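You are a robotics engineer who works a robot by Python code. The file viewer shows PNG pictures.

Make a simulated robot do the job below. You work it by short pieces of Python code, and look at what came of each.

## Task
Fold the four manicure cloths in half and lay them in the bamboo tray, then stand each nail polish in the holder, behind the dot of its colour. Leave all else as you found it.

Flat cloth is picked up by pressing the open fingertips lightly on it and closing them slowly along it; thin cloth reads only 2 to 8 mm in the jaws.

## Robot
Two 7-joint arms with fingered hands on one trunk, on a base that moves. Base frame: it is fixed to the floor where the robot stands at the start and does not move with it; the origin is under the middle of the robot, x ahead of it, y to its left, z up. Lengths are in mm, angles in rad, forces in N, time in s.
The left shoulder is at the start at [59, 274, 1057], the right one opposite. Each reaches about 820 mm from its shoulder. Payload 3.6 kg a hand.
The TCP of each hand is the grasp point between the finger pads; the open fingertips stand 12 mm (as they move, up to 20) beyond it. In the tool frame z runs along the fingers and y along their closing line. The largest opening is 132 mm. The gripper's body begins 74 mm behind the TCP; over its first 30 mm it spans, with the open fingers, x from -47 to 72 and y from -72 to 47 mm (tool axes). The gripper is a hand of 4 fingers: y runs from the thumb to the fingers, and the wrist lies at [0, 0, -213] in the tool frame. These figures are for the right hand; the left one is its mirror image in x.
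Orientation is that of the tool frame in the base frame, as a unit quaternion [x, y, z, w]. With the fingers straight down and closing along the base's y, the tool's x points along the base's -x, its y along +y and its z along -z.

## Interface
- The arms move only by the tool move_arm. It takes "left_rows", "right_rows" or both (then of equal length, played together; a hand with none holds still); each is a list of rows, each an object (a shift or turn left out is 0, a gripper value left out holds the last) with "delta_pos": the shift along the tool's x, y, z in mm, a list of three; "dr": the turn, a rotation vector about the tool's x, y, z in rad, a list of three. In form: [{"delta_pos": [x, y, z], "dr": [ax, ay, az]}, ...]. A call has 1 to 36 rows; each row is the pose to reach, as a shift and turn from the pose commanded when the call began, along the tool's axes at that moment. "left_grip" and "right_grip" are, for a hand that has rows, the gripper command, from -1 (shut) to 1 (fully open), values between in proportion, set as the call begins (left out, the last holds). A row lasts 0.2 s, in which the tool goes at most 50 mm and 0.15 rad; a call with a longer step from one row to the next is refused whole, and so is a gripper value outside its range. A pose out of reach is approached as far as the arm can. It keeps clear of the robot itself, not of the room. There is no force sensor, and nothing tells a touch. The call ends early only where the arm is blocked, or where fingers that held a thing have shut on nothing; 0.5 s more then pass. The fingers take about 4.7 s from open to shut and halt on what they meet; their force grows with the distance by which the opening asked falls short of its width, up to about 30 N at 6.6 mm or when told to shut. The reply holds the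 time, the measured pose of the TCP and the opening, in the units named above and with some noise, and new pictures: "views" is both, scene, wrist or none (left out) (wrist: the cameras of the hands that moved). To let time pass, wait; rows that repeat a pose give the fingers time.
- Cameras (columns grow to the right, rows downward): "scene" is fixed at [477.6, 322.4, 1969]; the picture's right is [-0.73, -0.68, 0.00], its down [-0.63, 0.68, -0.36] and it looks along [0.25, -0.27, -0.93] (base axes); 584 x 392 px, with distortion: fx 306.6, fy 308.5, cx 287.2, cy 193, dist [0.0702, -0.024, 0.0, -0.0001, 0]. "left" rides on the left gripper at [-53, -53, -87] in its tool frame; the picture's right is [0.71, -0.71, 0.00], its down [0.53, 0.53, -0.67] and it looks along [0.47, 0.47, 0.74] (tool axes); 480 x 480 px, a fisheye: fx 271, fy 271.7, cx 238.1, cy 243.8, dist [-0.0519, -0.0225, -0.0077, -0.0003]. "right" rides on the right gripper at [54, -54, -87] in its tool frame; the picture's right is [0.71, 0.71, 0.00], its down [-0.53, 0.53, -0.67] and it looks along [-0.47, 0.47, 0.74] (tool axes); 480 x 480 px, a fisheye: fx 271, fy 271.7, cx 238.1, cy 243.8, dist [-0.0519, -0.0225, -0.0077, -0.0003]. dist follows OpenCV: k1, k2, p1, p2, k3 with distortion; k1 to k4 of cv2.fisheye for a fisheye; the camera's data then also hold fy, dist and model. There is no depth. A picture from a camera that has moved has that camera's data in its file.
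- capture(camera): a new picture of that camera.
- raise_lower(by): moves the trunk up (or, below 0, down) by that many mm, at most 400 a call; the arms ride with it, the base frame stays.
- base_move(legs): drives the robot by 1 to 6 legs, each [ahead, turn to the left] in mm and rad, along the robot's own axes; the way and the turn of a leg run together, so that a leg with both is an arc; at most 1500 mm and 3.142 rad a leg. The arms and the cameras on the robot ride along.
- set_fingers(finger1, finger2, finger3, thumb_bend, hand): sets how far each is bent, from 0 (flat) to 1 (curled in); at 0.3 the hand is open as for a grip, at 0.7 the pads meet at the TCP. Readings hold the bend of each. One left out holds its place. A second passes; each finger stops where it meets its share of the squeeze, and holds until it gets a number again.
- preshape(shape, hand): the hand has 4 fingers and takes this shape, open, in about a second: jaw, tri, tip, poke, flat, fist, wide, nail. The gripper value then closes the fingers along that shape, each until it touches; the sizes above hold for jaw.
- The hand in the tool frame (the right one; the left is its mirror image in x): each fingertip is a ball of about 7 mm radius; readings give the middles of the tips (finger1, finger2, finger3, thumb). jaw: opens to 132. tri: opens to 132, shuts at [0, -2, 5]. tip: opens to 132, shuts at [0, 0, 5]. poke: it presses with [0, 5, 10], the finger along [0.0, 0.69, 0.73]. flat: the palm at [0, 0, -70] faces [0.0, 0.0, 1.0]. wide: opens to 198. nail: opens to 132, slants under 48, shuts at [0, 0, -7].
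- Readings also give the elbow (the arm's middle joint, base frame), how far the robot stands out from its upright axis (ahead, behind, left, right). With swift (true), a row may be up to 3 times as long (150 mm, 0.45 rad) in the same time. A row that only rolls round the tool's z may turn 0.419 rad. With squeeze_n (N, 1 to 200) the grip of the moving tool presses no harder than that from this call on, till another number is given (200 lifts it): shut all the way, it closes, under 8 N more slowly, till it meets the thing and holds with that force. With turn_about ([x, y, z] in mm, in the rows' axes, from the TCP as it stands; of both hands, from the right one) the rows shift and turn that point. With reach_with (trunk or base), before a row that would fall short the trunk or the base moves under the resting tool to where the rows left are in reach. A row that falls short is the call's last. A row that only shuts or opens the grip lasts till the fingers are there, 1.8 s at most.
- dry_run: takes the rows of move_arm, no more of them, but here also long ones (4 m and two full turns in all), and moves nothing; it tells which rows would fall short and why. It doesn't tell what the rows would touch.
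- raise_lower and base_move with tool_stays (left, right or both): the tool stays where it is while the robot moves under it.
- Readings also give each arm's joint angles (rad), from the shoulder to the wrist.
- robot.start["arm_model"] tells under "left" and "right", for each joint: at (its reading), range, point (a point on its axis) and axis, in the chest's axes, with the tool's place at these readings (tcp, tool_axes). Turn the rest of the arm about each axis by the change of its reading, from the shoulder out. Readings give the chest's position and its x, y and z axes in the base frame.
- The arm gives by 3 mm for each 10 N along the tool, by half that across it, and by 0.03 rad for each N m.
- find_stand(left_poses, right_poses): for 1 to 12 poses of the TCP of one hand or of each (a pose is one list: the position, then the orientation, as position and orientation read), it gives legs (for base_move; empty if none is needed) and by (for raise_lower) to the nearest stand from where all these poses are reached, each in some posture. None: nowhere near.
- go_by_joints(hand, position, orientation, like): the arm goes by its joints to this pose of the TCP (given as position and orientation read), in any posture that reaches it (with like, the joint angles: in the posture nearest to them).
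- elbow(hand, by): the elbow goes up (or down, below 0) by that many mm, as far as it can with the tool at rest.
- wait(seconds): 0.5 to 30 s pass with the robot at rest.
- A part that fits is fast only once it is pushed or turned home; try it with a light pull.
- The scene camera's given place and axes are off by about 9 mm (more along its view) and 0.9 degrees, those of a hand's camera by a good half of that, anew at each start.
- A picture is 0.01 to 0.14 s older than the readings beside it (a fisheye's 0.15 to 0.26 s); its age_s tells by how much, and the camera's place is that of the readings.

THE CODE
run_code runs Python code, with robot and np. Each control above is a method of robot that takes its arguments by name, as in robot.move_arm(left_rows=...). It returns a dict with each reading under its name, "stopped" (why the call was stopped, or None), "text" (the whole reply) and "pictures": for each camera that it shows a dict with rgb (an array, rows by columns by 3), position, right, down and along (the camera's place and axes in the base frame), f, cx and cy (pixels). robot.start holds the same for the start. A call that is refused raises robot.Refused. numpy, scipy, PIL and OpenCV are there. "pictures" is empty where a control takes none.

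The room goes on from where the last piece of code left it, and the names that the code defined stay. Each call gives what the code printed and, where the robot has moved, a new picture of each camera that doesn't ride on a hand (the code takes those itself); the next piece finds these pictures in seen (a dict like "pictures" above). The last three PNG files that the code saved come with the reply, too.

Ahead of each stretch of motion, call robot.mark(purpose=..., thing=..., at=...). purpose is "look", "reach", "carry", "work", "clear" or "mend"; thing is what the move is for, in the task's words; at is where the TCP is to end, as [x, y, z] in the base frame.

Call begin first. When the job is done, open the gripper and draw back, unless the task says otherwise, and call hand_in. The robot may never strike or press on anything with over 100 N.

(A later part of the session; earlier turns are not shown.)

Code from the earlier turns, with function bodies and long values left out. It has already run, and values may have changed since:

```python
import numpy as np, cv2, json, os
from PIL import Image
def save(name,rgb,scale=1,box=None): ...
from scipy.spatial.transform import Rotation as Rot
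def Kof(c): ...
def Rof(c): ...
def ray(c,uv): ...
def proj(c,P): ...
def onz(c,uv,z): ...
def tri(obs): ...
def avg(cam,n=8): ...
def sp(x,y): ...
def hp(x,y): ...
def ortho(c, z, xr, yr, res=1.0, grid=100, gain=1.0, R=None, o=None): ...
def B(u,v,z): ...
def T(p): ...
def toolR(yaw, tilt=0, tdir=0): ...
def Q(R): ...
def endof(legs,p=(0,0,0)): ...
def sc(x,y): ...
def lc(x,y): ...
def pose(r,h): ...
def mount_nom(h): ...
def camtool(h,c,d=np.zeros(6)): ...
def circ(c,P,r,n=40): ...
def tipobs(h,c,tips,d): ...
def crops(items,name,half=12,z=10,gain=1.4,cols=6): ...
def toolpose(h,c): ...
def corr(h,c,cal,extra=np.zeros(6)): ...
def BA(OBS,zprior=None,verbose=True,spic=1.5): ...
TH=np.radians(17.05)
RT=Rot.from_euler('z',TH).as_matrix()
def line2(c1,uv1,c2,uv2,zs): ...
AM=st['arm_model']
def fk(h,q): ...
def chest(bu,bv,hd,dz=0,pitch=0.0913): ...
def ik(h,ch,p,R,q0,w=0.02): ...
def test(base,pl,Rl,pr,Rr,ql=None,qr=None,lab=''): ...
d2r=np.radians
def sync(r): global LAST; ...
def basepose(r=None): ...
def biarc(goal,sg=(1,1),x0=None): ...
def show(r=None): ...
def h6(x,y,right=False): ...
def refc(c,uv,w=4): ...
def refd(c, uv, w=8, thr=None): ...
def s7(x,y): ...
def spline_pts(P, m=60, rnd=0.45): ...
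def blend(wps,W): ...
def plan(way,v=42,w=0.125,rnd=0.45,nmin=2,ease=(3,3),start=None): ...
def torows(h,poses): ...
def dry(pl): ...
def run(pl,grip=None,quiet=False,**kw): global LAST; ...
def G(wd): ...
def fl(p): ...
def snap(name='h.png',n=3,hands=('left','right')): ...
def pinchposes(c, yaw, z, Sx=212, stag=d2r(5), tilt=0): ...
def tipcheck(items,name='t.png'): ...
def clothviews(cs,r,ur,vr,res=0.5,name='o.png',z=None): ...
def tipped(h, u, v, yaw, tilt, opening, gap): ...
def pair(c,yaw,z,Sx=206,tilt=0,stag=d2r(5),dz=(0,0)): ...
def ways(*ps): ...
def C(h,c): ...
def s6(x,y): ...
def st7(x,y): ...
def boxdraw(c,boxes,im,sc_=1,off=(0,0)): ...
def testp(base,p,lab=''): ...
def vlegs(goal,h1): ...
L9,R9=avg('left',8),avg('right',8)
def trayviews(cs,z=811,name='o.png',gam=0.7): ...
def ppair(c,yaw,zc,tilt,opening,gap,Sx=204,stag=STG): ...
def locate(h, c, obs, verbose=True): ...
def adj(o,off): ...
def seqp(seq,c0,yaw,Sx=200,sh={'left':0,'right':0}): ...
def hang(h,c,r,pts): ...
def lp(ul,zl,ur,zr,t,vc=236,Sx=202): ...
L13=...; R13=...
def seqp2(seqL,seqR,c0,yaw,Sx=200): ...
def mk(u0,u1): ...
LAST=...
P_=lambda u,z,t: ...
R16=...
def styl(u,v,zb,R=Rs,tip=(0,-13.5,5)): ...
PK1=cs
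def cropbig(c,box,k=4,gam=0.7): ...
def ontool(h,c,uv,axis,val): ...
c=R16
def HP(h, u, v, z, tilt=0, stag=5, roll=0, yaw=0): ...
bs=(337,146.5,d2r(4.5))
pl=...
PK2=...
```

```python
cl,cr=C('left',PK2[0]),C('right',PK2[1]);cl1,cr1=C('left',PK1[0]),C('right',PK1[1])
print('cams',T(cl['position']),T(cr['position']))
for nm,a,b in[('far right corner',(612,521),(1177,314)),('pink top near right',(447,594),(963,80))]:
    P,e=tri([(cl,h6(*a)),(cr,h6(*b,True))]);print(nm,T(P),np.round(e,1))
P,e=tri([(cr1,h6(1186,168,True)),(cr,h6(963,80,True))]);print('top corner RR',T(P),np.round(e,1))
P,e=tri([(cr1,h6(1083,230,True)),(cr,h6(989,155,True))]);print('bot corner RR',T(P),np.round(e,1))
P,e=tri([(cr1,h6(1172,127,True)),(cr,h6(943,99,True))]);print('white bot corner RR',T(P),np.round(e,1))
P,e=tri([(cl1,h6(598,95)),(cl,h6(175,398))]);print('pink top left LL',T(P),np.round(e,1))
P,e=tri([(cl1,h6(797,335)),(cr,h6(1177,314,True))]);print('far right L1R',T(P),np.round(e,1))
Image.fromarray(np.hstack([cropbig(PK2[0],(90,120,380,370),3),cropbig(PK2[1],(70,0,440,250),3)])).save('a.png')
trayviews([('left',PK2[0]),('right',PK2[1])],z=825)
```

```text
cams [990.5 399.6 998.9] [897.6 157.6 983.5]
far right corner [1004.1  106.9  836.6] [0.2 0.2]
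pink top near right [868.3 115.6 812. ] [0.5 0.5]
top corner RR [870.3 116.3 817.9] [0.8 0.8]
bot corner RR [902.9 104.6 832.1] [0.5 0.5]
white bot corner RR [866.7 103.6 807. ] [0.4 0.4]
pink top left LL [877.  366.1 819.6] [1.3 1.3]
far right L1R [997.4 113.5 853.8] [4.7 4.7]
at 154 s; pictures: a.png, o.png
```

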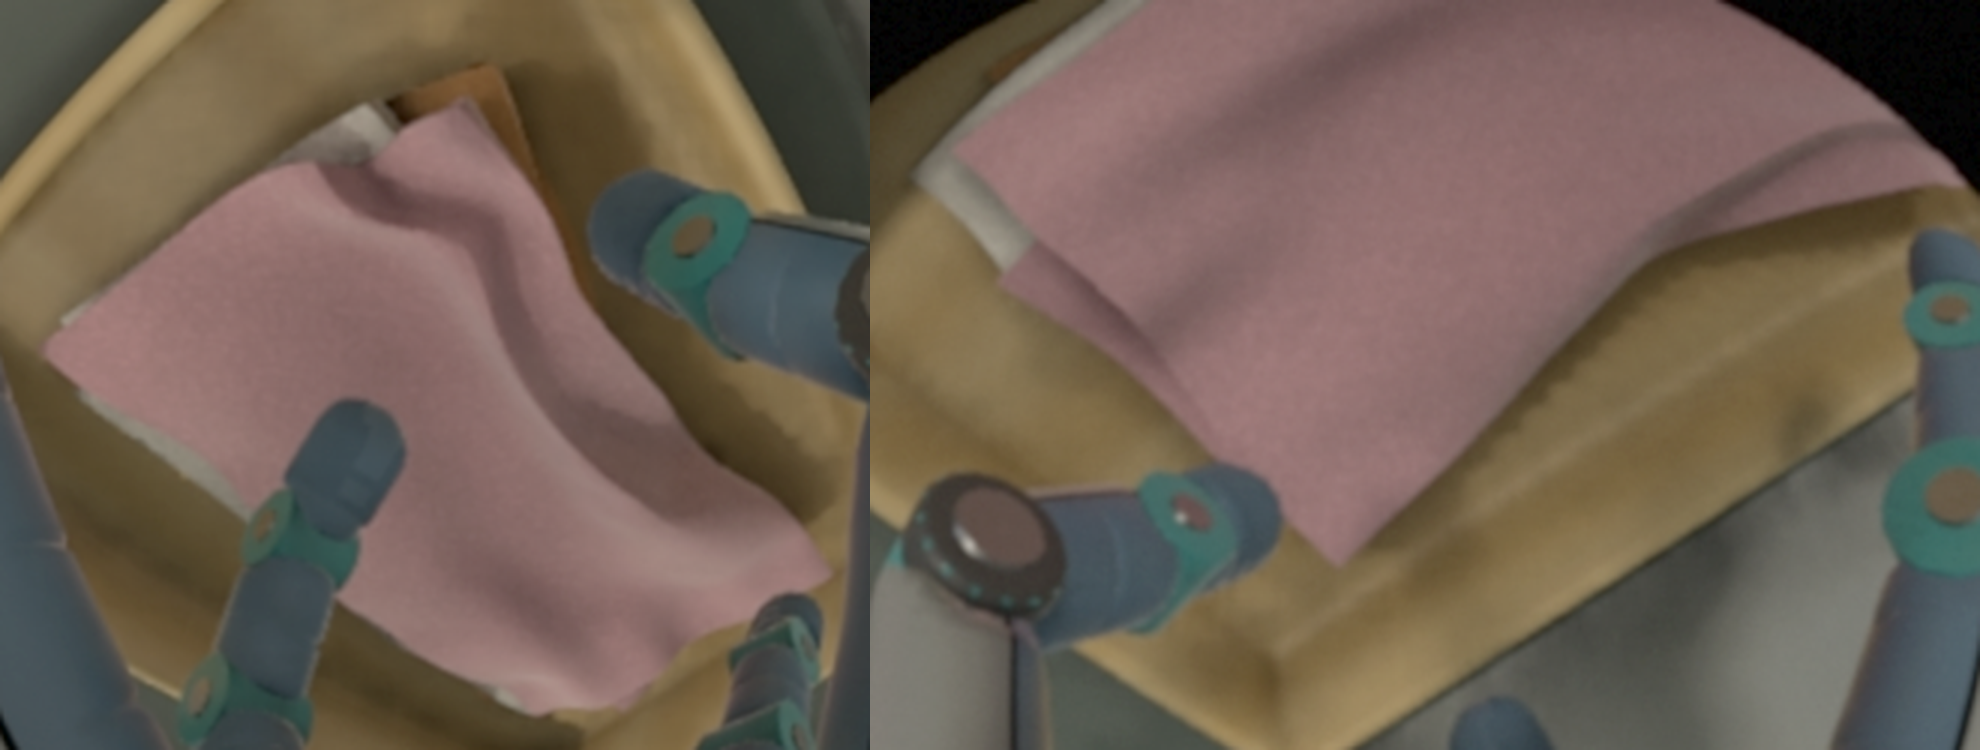

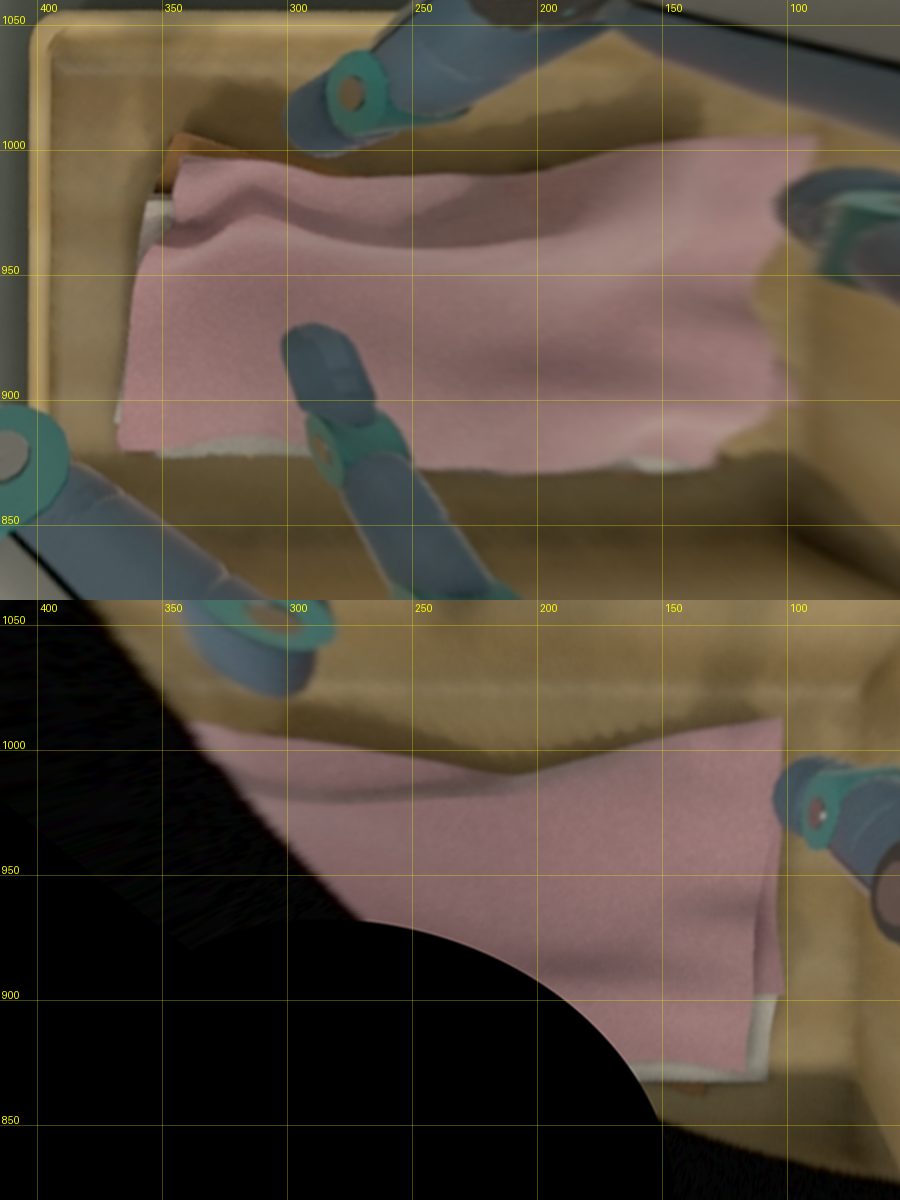

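```python
Lp=(996,328,836,9,8,4);Rp=(997,124,832,6,8,5)
def up(P,dz,du=0,dv=0): return (P[0]+du,P[1]+dv,P[2]+dz)+tuple(P[3:])
pl=plan({'left':[HP('left',*up(Lp,32,-1)),HP('left',*up(Lp,14))],'right':[HP('right',*up(Rp,32,-1)),HP('right',*up(Rp,14))]},v=16,ease=(2,0))
for dz in(9,5,2,0,0):
    pl['left'].append(HP('left',*up(Lp,dz)));pl['right'].append(HP('right',*up(Rp,dz)))
if dry(pl):
    r=run(pl,grip={'left':G(17),'right':G(21)})
    cs=snap('a.png',6);cs=snap('a.png',8);PK3=cs
```

```text
dry 10 ok
t 156.3 stopped None base [338.8 144.4   4.4] chest z 1030.8 0.0841
  left [996.3 328.3 836.3] cmd-meas [-0.3 -0.3 -0.3] z [0.156, 0.069, -0.985] yaw -172.7 w 17.6 bend [0.08, 0.66, 0.04, 0.64] tips [[-93.1, 0.3, -6.1], [0.0, 12.7, 4.8], [97.1, 0.1, -10.1], [0.2, -14.7, 4.7]] q [1.73, 0.3, -1.57, 0.48, -1.4, 1.38, 0.58] elb [ 688.6  407.1 1062.9]
  right [997.4 123.9 831.4] cmd-meas [-0.4  0.1  0.6] z [0.103, 0.085, -0.991] yaw 7.3 w 21.8 bend [0.06, 0.64, 0.05, 0.63] tips [[96.0, 0.0, -9.0], [0.0, 17.0, 5.0], [-96.3, 0.6, -8.6], [0.2, -17.8, 5.4]] q [1.69, 0.22, -1.34, 0.42, 1.64, -1.41, 0.48] elb [ 722.3  -36.4 1050. ]
  note: ["left joints allow a turn about the tool's z of: [3.491, -2.443]", "right joints allow a turn about the tool's z of: [2.443, -3.491]"]
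at 156 s; pictures: scene, a.png
```

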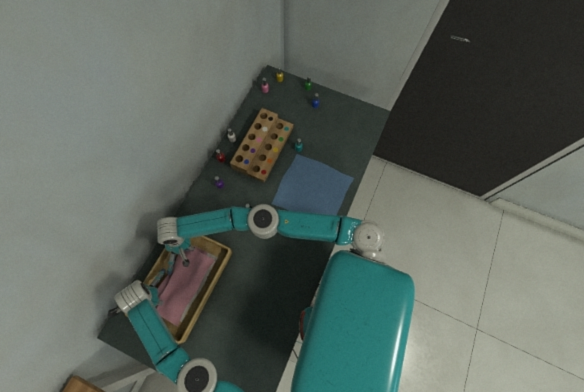

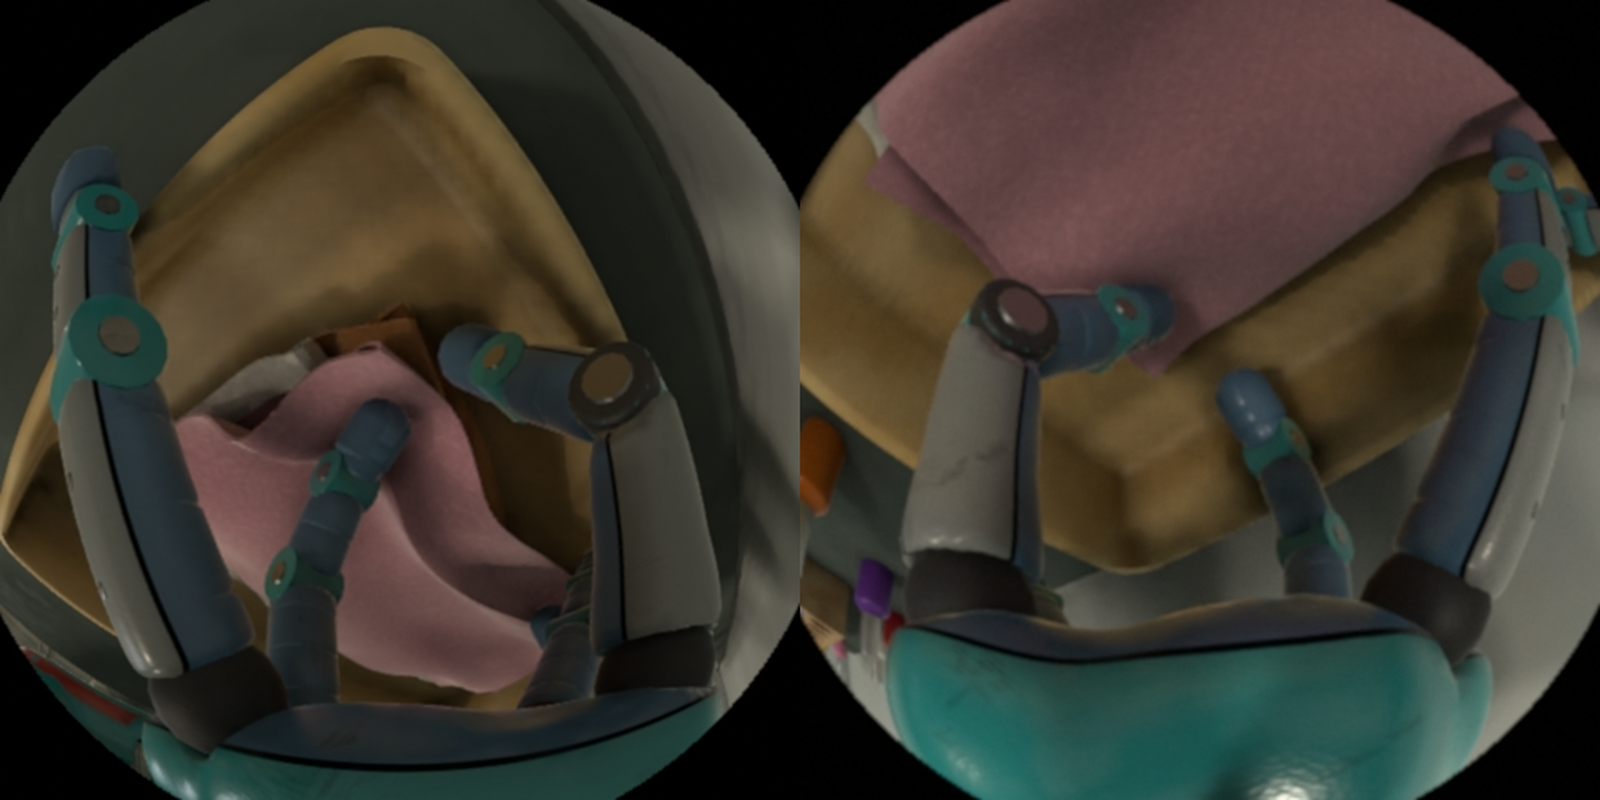

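```python
cl3,cr3=C('left',PK3[0]),C('right',PK3[1])
print(T(cl3['position']),T(cr3['position']))
for z in(815,820,825,830,835,840):
    print(z,'R corner',T(onz(cr3,h6(1157,376,True),z)[0]),'R crease',T(onz(cr3,h6(1215,333,True),z)[0]),'L end',T(onz(cl3,h6(381,343),z)[0]),'L crease',T(onz(cl3,h6(445,400),z)[0]),'prev L end',T(onz(cl,h6(414,257),z)[0]))
for h in('left','right'):
    p,R=pose(LAST,h);print(h,[T(p+R@np.array(t)) for t in LAST[h+'_fingertips']])
P,e=tri([(cl,h6(417,237)),(cl3,h6(408,306))]);print('orange corner',T(P),e)
P,e=tri([(cl,h6(356,258)),(cl3,h6(308,338))]);print('white corner',T(P),e)
Image.fromarray(np.hstack([cropbig(PK3[0],(120,160,350,370),4),cropbig(PK3[1],(100,100,330,310),4)])).save('a.png')
```

```text
[1022.7  383.2  926.3] [934.3 158.6 917.3]
815 R corner [1004.1  108.4  815. ] R crease [1003.3  130.3  815. ] L end [994.5 339.8 815. ] L crease [997.4 313.3 815. ] prev L end [998.8 336.5 815. ]
820 R corner [1000.7  110.9  820. ] R crease [999.9 131.7 820. ] L end [995.8 341.8 820. ] L crease [998.6 316.5 820. ] prev L end [998.5 338.2 820. ]
825 R corner [997.3 113.3 825. ] R crease [996.5 133.1 825. ] L end [997.  343.7 825. ] L crease [999.7 319.6 825. ] prev L end [998.3 339.9 825. ]
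830 R corner [993.9 115.8 830. ] R crease [993.2 134.5 830. ] L end [998.3 345.7 830. ] L crease [1000.8  322.7  830. ] prev L end [998.1 341.7 830. ]
835 R corner [990.5 118.3 835. ] R crease [989.8 135.9 835. ] L end [999.6 347.6 835. ] L crease [1002.   325.9  835. ] prev L end [997.9 343.4 835. ]
840 R corner [987.1 120.7 840. ] R crease [986.4 137.3 840. ] L end [1000.8  349.6  840. ] L crease [1003.1  329.   840. ] prev L end [997.6 345.1 840. ]
left [array([982.5, 420. , 846.7]), array([984.7, 327. , 829.5]), array([1007.8,  231.5,  841.6]), array([1011.5,  330.3,  834.1])]
right [array([983.4, 218. , 847.1]), array([1014.6,  126.5,  828.4]), array([1010.1,   28.1,  833.2]), array([980.4, 122.3, 824. ])]
orange corner [1005.7  340.9  808. ] [np.float64(0.26456482910341933), np.float64(0.26456482910350004)]
white corner [979.7 352.7 813.1] [np.float64(0.6446758308136274), np.float64(0.6446758308137055)]
at 156 s; pictures: a.png
```

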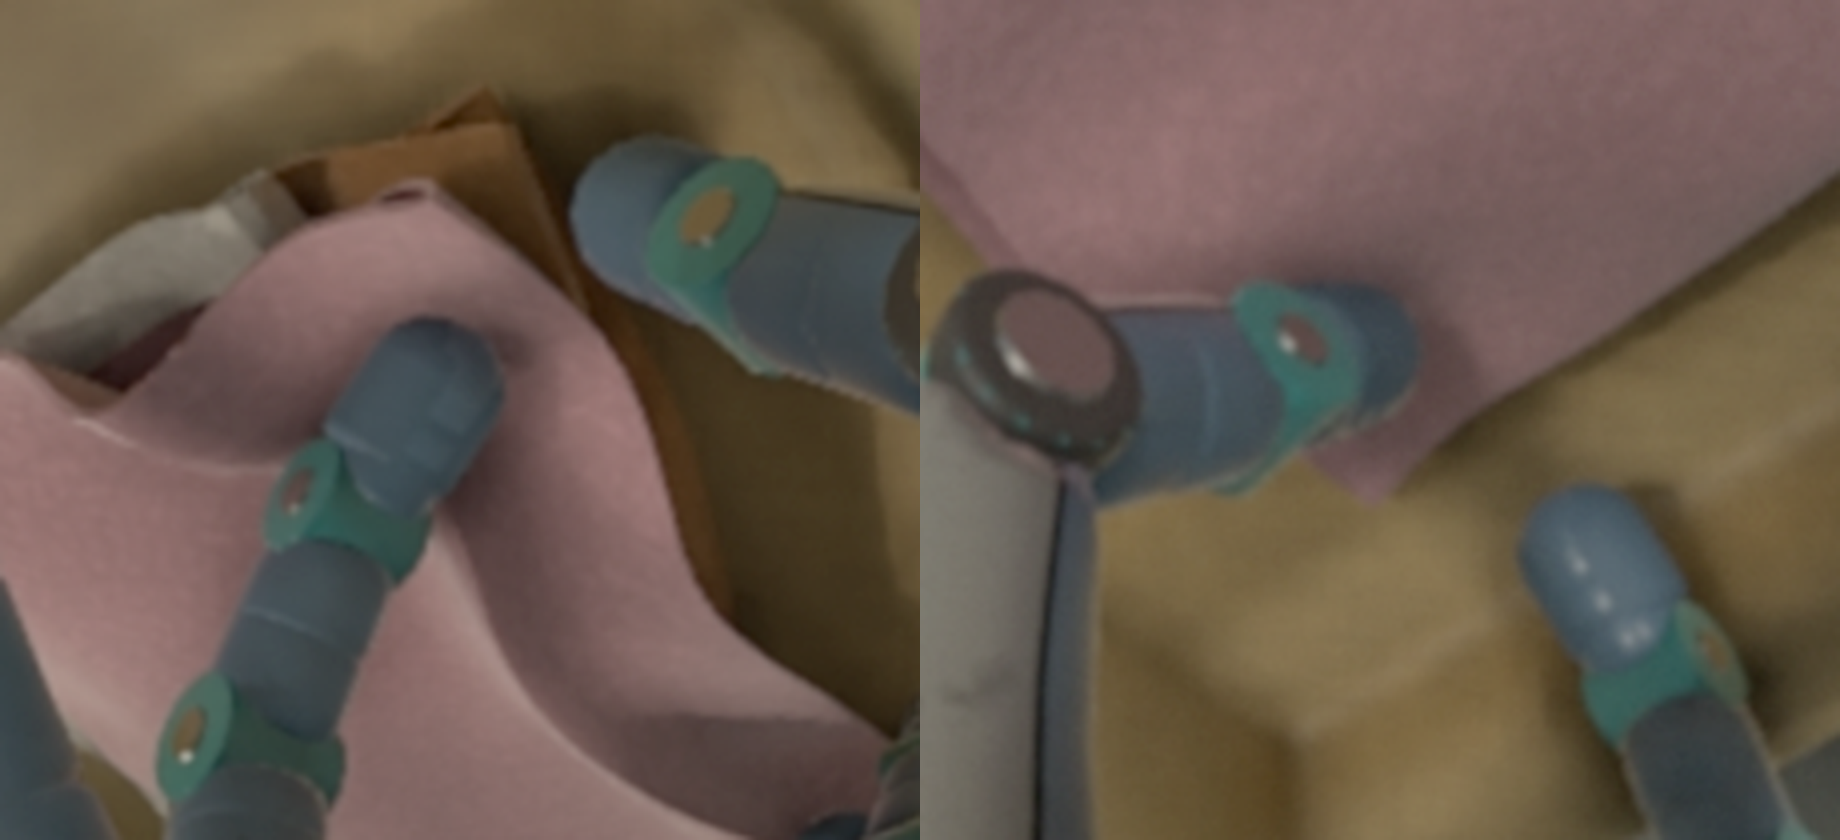

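```python
Lp2=(980.6,328,833.5,4.6,8,4);Rp2=(981.7,124,828,3.5,8,5)
def mix(a,b,t): return tuple(np.array(a,float)*(1-t)+np.array(b,float)*t)
pl={'left':[],'right':[]}
for t,dz in[(0,10),(0.1,20),(0.5,24),(0.85,23),(1,18),(1,11),(1,5),(1,1.5),(1,0),(1,0)]:
    pl['left'].append(HP('left',*up(mix(Lp,Lp2,t),dz)));pl['right'].append(HP('right',*up(mix(Rp,Rp2,t),dz)))
if dry(pl):
    r=run(pl,grip={'left':G(48),'right':G(50)})
    cs=snap('a.png',6);cs=snap('a.png',8);PK4=cs
    cl4,cr4=C('left',PK4[0]),C('right',PK4[1])
    for h in('left','right'):
        p,R=pose(LAST,h);print(h,[T(p+R@np.array(t)) for t in LAST[h+'_fingertips']])
```

```text
dry 10 ok
t 159.0 stopped None base [338.8 144.4   4.4] chest z 1030.8 0.084
  left [980.6 327.6 833.3] cmd-meas [-0.   0.4  0.2] z [0.083, 0.065, -0.994] yaw -172.3 w 49.0 bend [0.06, 0.55, 0.04, 0.55] tips [[-96.3, -0.5, -9.7], [-0.1, 30.6, 5.9], [97.1, 0.1, -10.1], [-0.1, -31.9, 5.3]] q [1.73, 0.3, -1.57, 0.48, -1.38, 1.44, 0.57] elb [ 688.5  406.9 1062.2]
  right [981.9 123.9 827.8] cmd-meas [-0.2  0.1  0.2] z [0.063, 0.083, -0.995] yaw 7.9 w 49.6 bend [0.06, 0.55, 0.05, 0.56] tips [[96.0, 0.0, -9.0], [-0.3, 32.2, 5.1], [-96.3, 0.6, -8.6], [0.3, -30.5, 5.8]] q [1.67, 0.28, -1.32, 0.56, 1.63, -1.44, 0.55] elb [ 726.7  -55.4 1048.1]
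  note: ["left joints allow a turn about the tool's z of: [3.491, -2.443]", "right joints allow a turn about the tool's z of: [2.443, -3.491]"]
left [array([967.1, 422.2, 848.2]), array([950.9, 324. , 824.6]), array([993.1, 230.9, 838.1]), array([1012.6,  332.2,  830.9])]
right [array([967.6, 217.9, 843.8]), array([1014. ,  128.4,  825.1]), array([995.6,  28.2, 829.4]), array([952.1, 120.5, 819.8])]
at 159 s; pictures: scene, a.png
```

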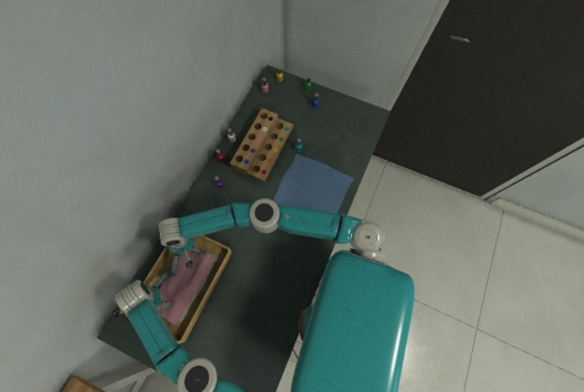

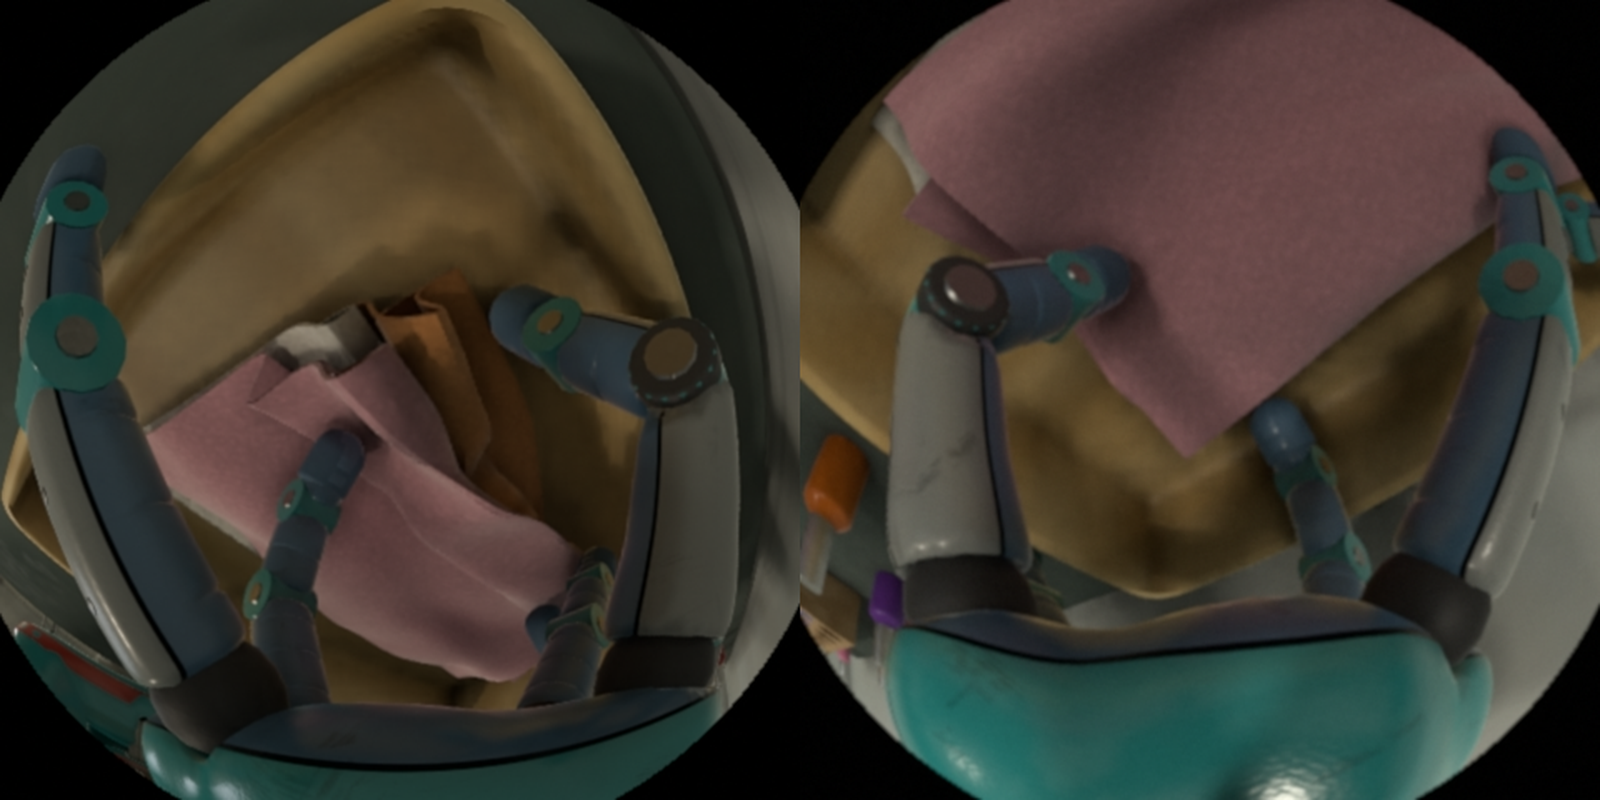

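```python
print(T(cl4['position']),T(cr4['position']))
for z in(820,825,830,835,840,845):
    print(z,'R corner',T(onz(cr4,h6(1187,457,True),z)[0]),'R crease',T(onz(cr4,h6(1250,410,True),z)[0]),'L end',T(onz(cl4,h6(391,343),z)[0]),'L crease',T(onz(cl4,h6(428,400),z)[0]),'or pleat',T(onz(cl4,h6(450,345),z)[0]),T(onz(cl4,h6(488,435),z)[0]))
Image.fromarray(np.hstack([cropbig(PK4[0],(120,140,350,370),4),cropbig(PK4[1],(100,90,330,320),4)])).save('a.png')
s=avg('scene',16)
cc=C('scene',s);cc['rgb']=((s['rgb']/255.)**.7*255).astype(np.uint8)
ortho(cc,830,(820,1060),(55,415),0.4,50,1.0,RT,np.zeros(3)).save('s.png')
trayviews([('left',PK4[0]),('right',PK4[1])],z=830)
```

```text
[1013.3  383.1  920.8] [921.7 158.2 916.3]
820 R corner [1014.    98.4  820. ] R crease [1010.4  125.   820. ] L end [981.9 341.  820. ] L crease [979.2 321.  820. ] or pleat [993.4 331.4 820. ] [986.  299.7 820. ]
825 R corner [1009.2  101.5  825. ] R crease [1005.8  126.7  825. ] L end [983.5 343.1 825. ] L crease [980.9 324.1 825. ] or pleat [994.4 333.9 825. ] [987.4 303.9 825. ]
830 R corner [1004.4  104.6  830. ] R crease [1001.1  128.4  830. ] L end [985.  345.2 830. ] L crease [982.6 327.1 830. ] or pleat [995.4 336.5 830. ] [988.7 308.  830. ]
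835 R corner [999.6 107.7 835. ] R crease [996.5 130.2 835. ] L end [986.6 347.2 835. ] L crease [984.3 330.2 835. ] or pleat [996.4 339.1 835. ] [990.1 312.1 835. ]
840 R corner [994.8 110.8 840. ] R crease [991.9 131.9 840. ] L end [988.1 349.3 840. ] L crease [986.  333.3 840. ] or pleat [997.4 341.6 840. ] [991.4 316.3 840. ]
845 R corner [990.  113.9 845. ] R crease [987.3 133.6 845. ] L end [989.7 351.4 845. ] L crease [987.7 336.4 845. ] or pleat [998.4 344.2 845. ] [992.8 320.4 845. ]
at 159 s; pictures: a.png, s.png, o.png
```

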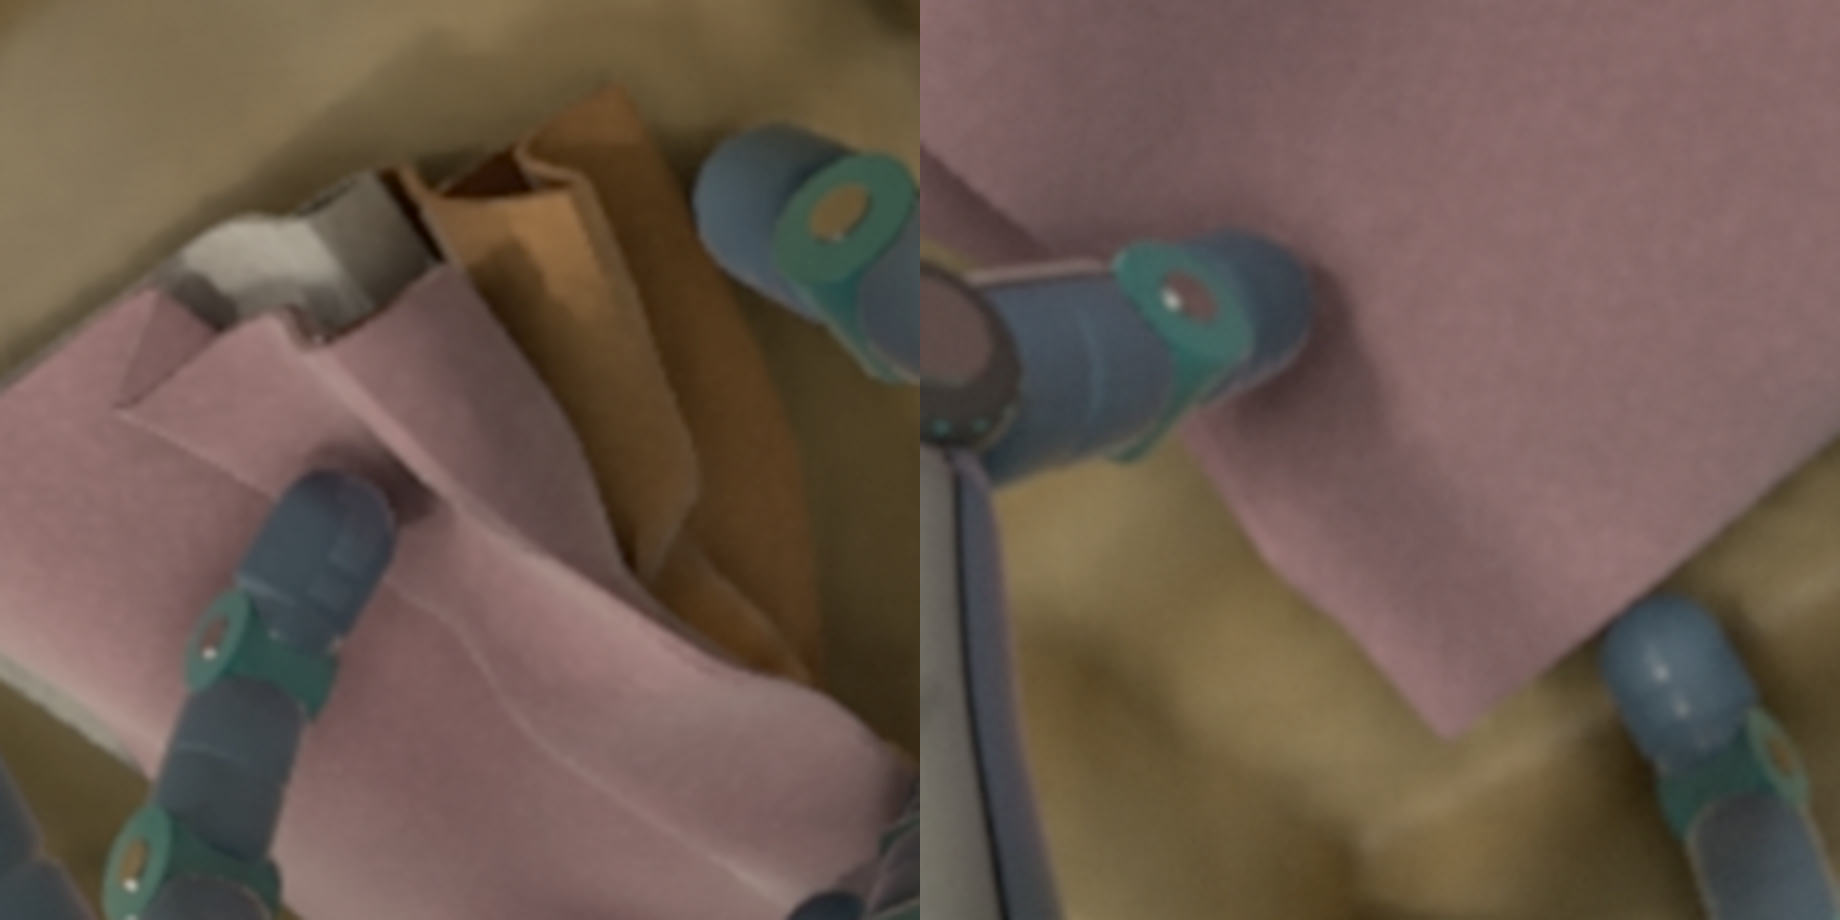

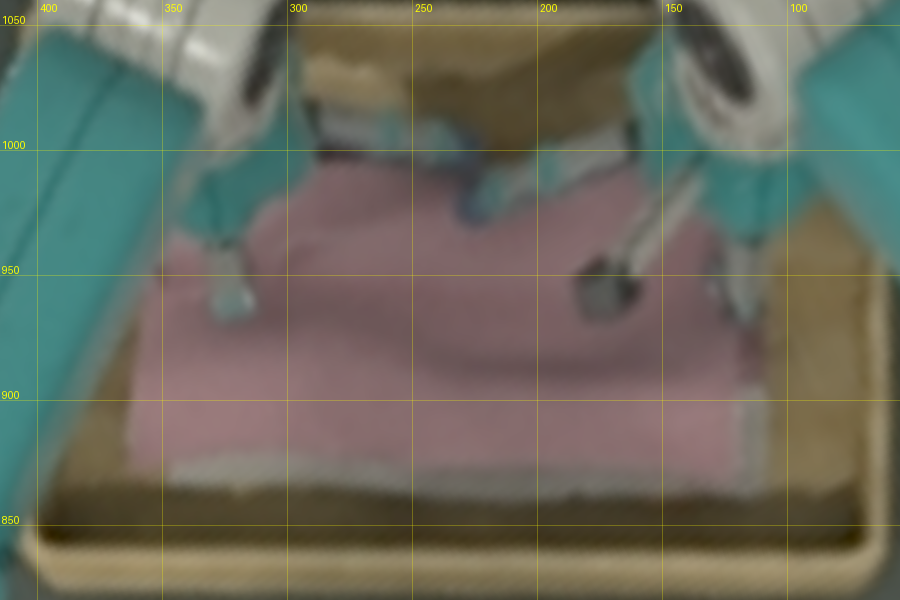

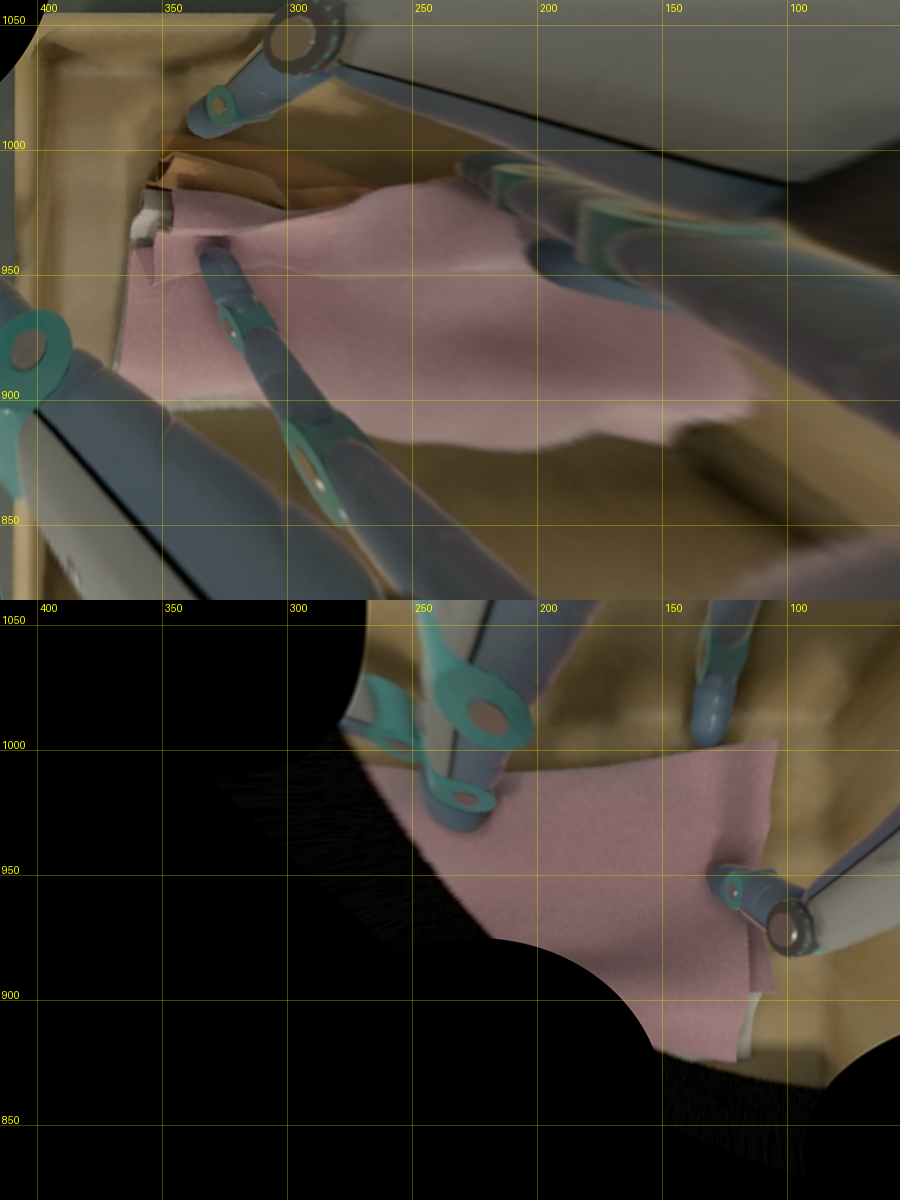

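```python
pl={'left':[],'right':[]}
for dl,ul,dr,ur in[(4,0,3,0),(5,-1,4,0),(5.5,-2,4,0.5),(5.5,-3,5,1),(5.5,-3,7,1.5),(5.5,-3,9,2),(5.5,-3,10,2),(5.5,-3,10,2),(5.5,-3,10,2),(5.5,-3,10,2),(5.5,-3,10,2)]:
    pl['left'].append(HP('left',*up(Lp2,dl,ul)));pl['right'].append(HP('right',*up(Rp2,dr,ur)))
r=run(pl,grip=-1,squeeze_n=10)
cs=snap('a.png',8);PK5=cs
```

```text
t 161.7 stopped None base [338.8 144.4   4.4] chest z 1030.8 0.0842
  left [978.1 328.  838.9] cmd-meas [-0.5 -0.   0.1] z [0.083, 0.065, -0.994] yaw -172.4 w 0.0 bend [0.06, 0.67, 0.05, 0.7] tips [[-95.6, -0.1, -9.1], [-0.6, 4.3, 9.1], [96.0, -0.3, -8.6], [-0.3, -8.8, 8.3]] q [1.74, 0.33, -1.56, 0.55, -1.38, 1.44, 0.61] elb [ 688.3  416.7 1067.9]
  right [984.4 123.3 836.8] cmd-meas [-0.7  0.7  1.2] z [0.063, 0.083, -0.995] yaw 7.9 w 0.0 bend [0.07, 0.66, 0.09, 0.7] tips [[93.3, 0.9, -6.6], [-0.5, 9.8, 10.0], [-93.9, -0.1, -7.0], [0.2, -2.4, 7.5]] q [1.69, 0.27, -1.31, 0.52, 1.63, -1.46, 0.53] elb [ 726.2  -50.  1051.9]
  note: ["left joints allow a turn about the tool's z of: [3.491, -2.443]", "right joints allow a turn about the tool's z of: [2.443, -3.491]"]
at 163 s; pictures: scene, a.png
```

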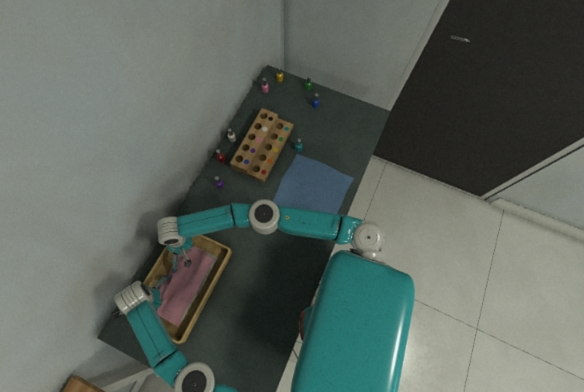

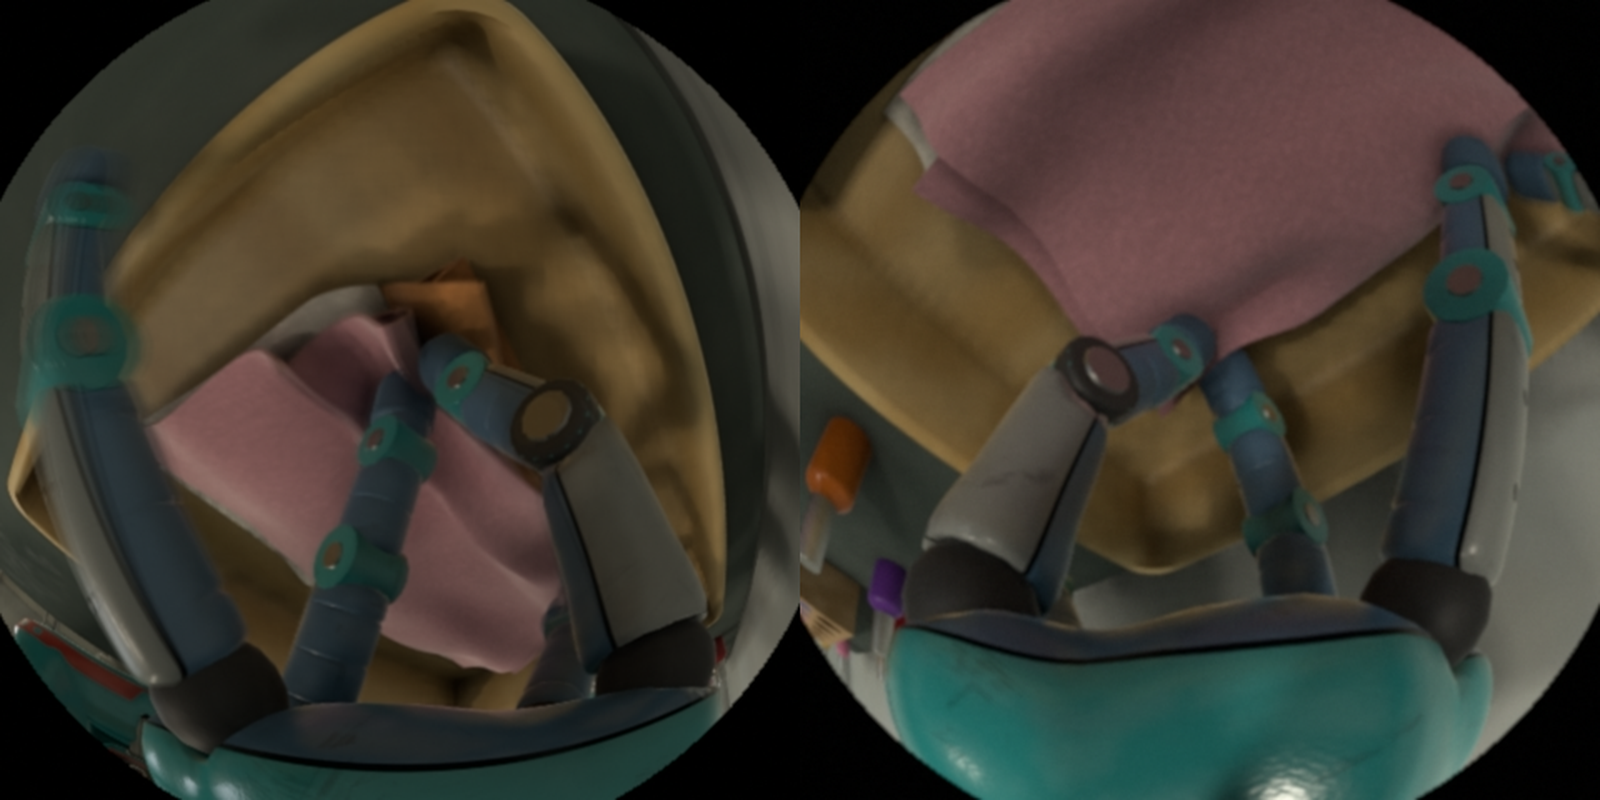

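```python
show(robot.capture(camera='left')) if False else None
pl=plan({'left':[HP('left',972,328,860,6,8,3),HP('left',955,328,885,8,7,2)],'right':[HP('right',978,124,860,5,8,4),HP('right',960,124,885,8,7,2)]},v=16,ease=(2,2))
r=run(pl)
cs=snap('a.png',4);cs=snap('a.png',8);PK6=cs
```

```text
t 164.3 stopped None base [338.8 144.4   4.4] chest z 1030.8 0.0844
  left [955.1 328.5 884.7] cmd-meas [-0.1 -0.5  0.3] z [0.136, 0.033, -0.99] yaw -173.2 w 0.0 bend [0.23, 0.66, 0.23, 0.7] tips [[-80.9, 1.1, 1.1], [-0.5, 5.3, 10.3], [80.7, 0.0, 2.0], [-0.6, -5.8, 6.7]] q [1.8, 0.55, -1.55, 0.95, -1.38, 1.42, 0.79] elb [ 679.9  474.3 1109. ]
  right [961.  123.9 883.8] cmd-meas [-1.   0.1  1.2] z [0.142, 0.033, -0.989] yaw 6.8 w 0.0 bend [0.22, 0.65, 0.22, 0.7] tips [[80.8, -0.5, 1.8], [0.3, 9.9, 10.5], [-81.2, -1.0, 1.4], [0.2, -2.4, 7.5]] q [1.76, 0.44, -1.37, 0.92, 1.63, -1.47, 0.8] elb [ 731.4  -94.5 1089. ]
  note: ["left joints allow a turn about the tool's z of: [3.665, -2.269]", "right joints allow a turn about the tool's z of: [2.094, -3.665]"]
at 166 s; pictures: scene, a.png
```

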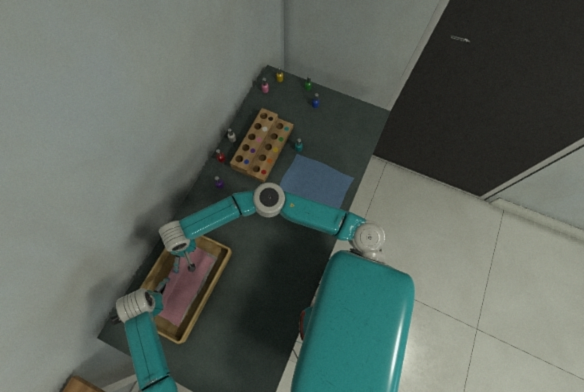

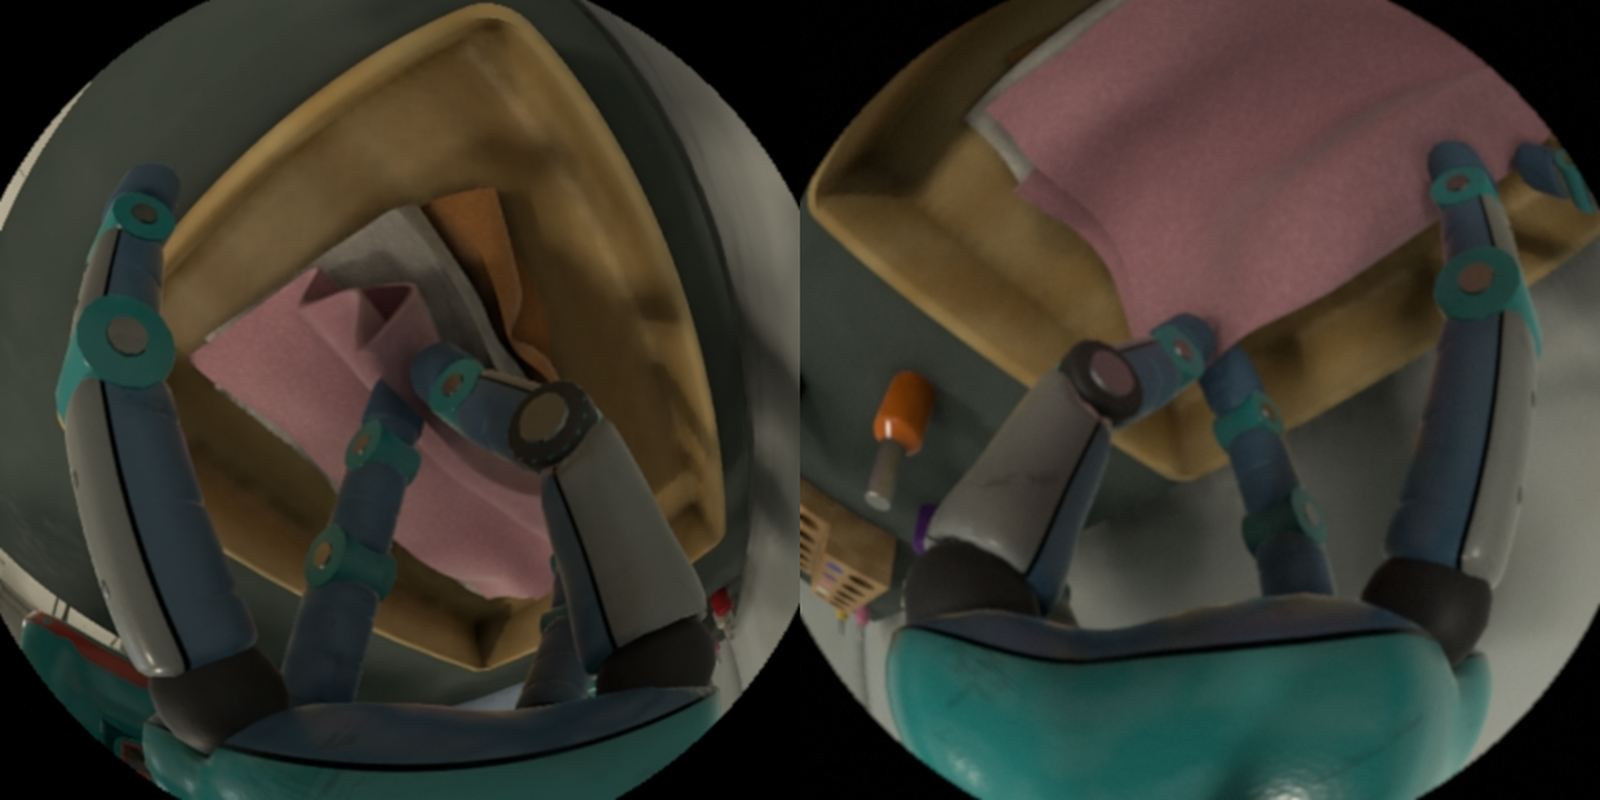

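```python
pl=plan({'left':[HP('left',920,329,925,10,6,0),HP('left',895,330,970,10,5,0),HP('left',860,328,1020,10,5,0)],'right':[HP('right',922,123,925,10,6,0),HP('right',895,122,970,10,5,0),HP('right',860,120,1020,10,5,0)]},v=26,ease=(2,3))
if dry(pl):
    r=run(pl)
    cs=snap('a.png',4);cs=snap('a.png',8);PK7=cs
    trayviews([('left',PK7[0]),('right',PK7[1])],z=814)
```

```text
dry 8 ok
t 168.5 stopped None base [338.8 144.4   4.4] chest z 1030.3 0.0845
  left [ 860.1  327.8 1019.8] cmd-meas [-0.1  0.2  0.2] z [0.174, -0.003, -0.985] yaw -174.8 w 0.0 bend [0.23, 0.66, 0.22, 0.7] tips [[-80.9, 1.1, 1.1], [-0.5, 5.3, 10.3], [81.0, -0.4, 0.9], [-0.6, -5.8, 6.7]] q [2.01, 0.86, -1.44, 1.44, -1.27, 1.56, 1.02] elb [ 630.9  542.9 1190.9]
  right [ 860.6  119.9 1018.9] cmd-meas [-0.6  0.1  1.1] z [0.173, 0.002, -0.985] yaw 5.0 w 0.0 bend [0.22, 0.65, 0.23, 0.7] tips [[80.8, -0.5, 1.8], [0.3, 9.9, 10.5], [-79.9, 0.2, 0.8], [0.2, -2.4, 7.5]] q [1.97, 0.65, -1.28, 1.37, 1.76, -1.68, 1.15] elb [ 710.6 -141.5 1173.1]
  note: ["left joints allow a turn about the tool's z of: [4.014, -2.094]", "right joints allow a turn about the tool's z of: [1.92, -4.014]"]
at 170 s; pictures: scene, a.png, o.png
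```

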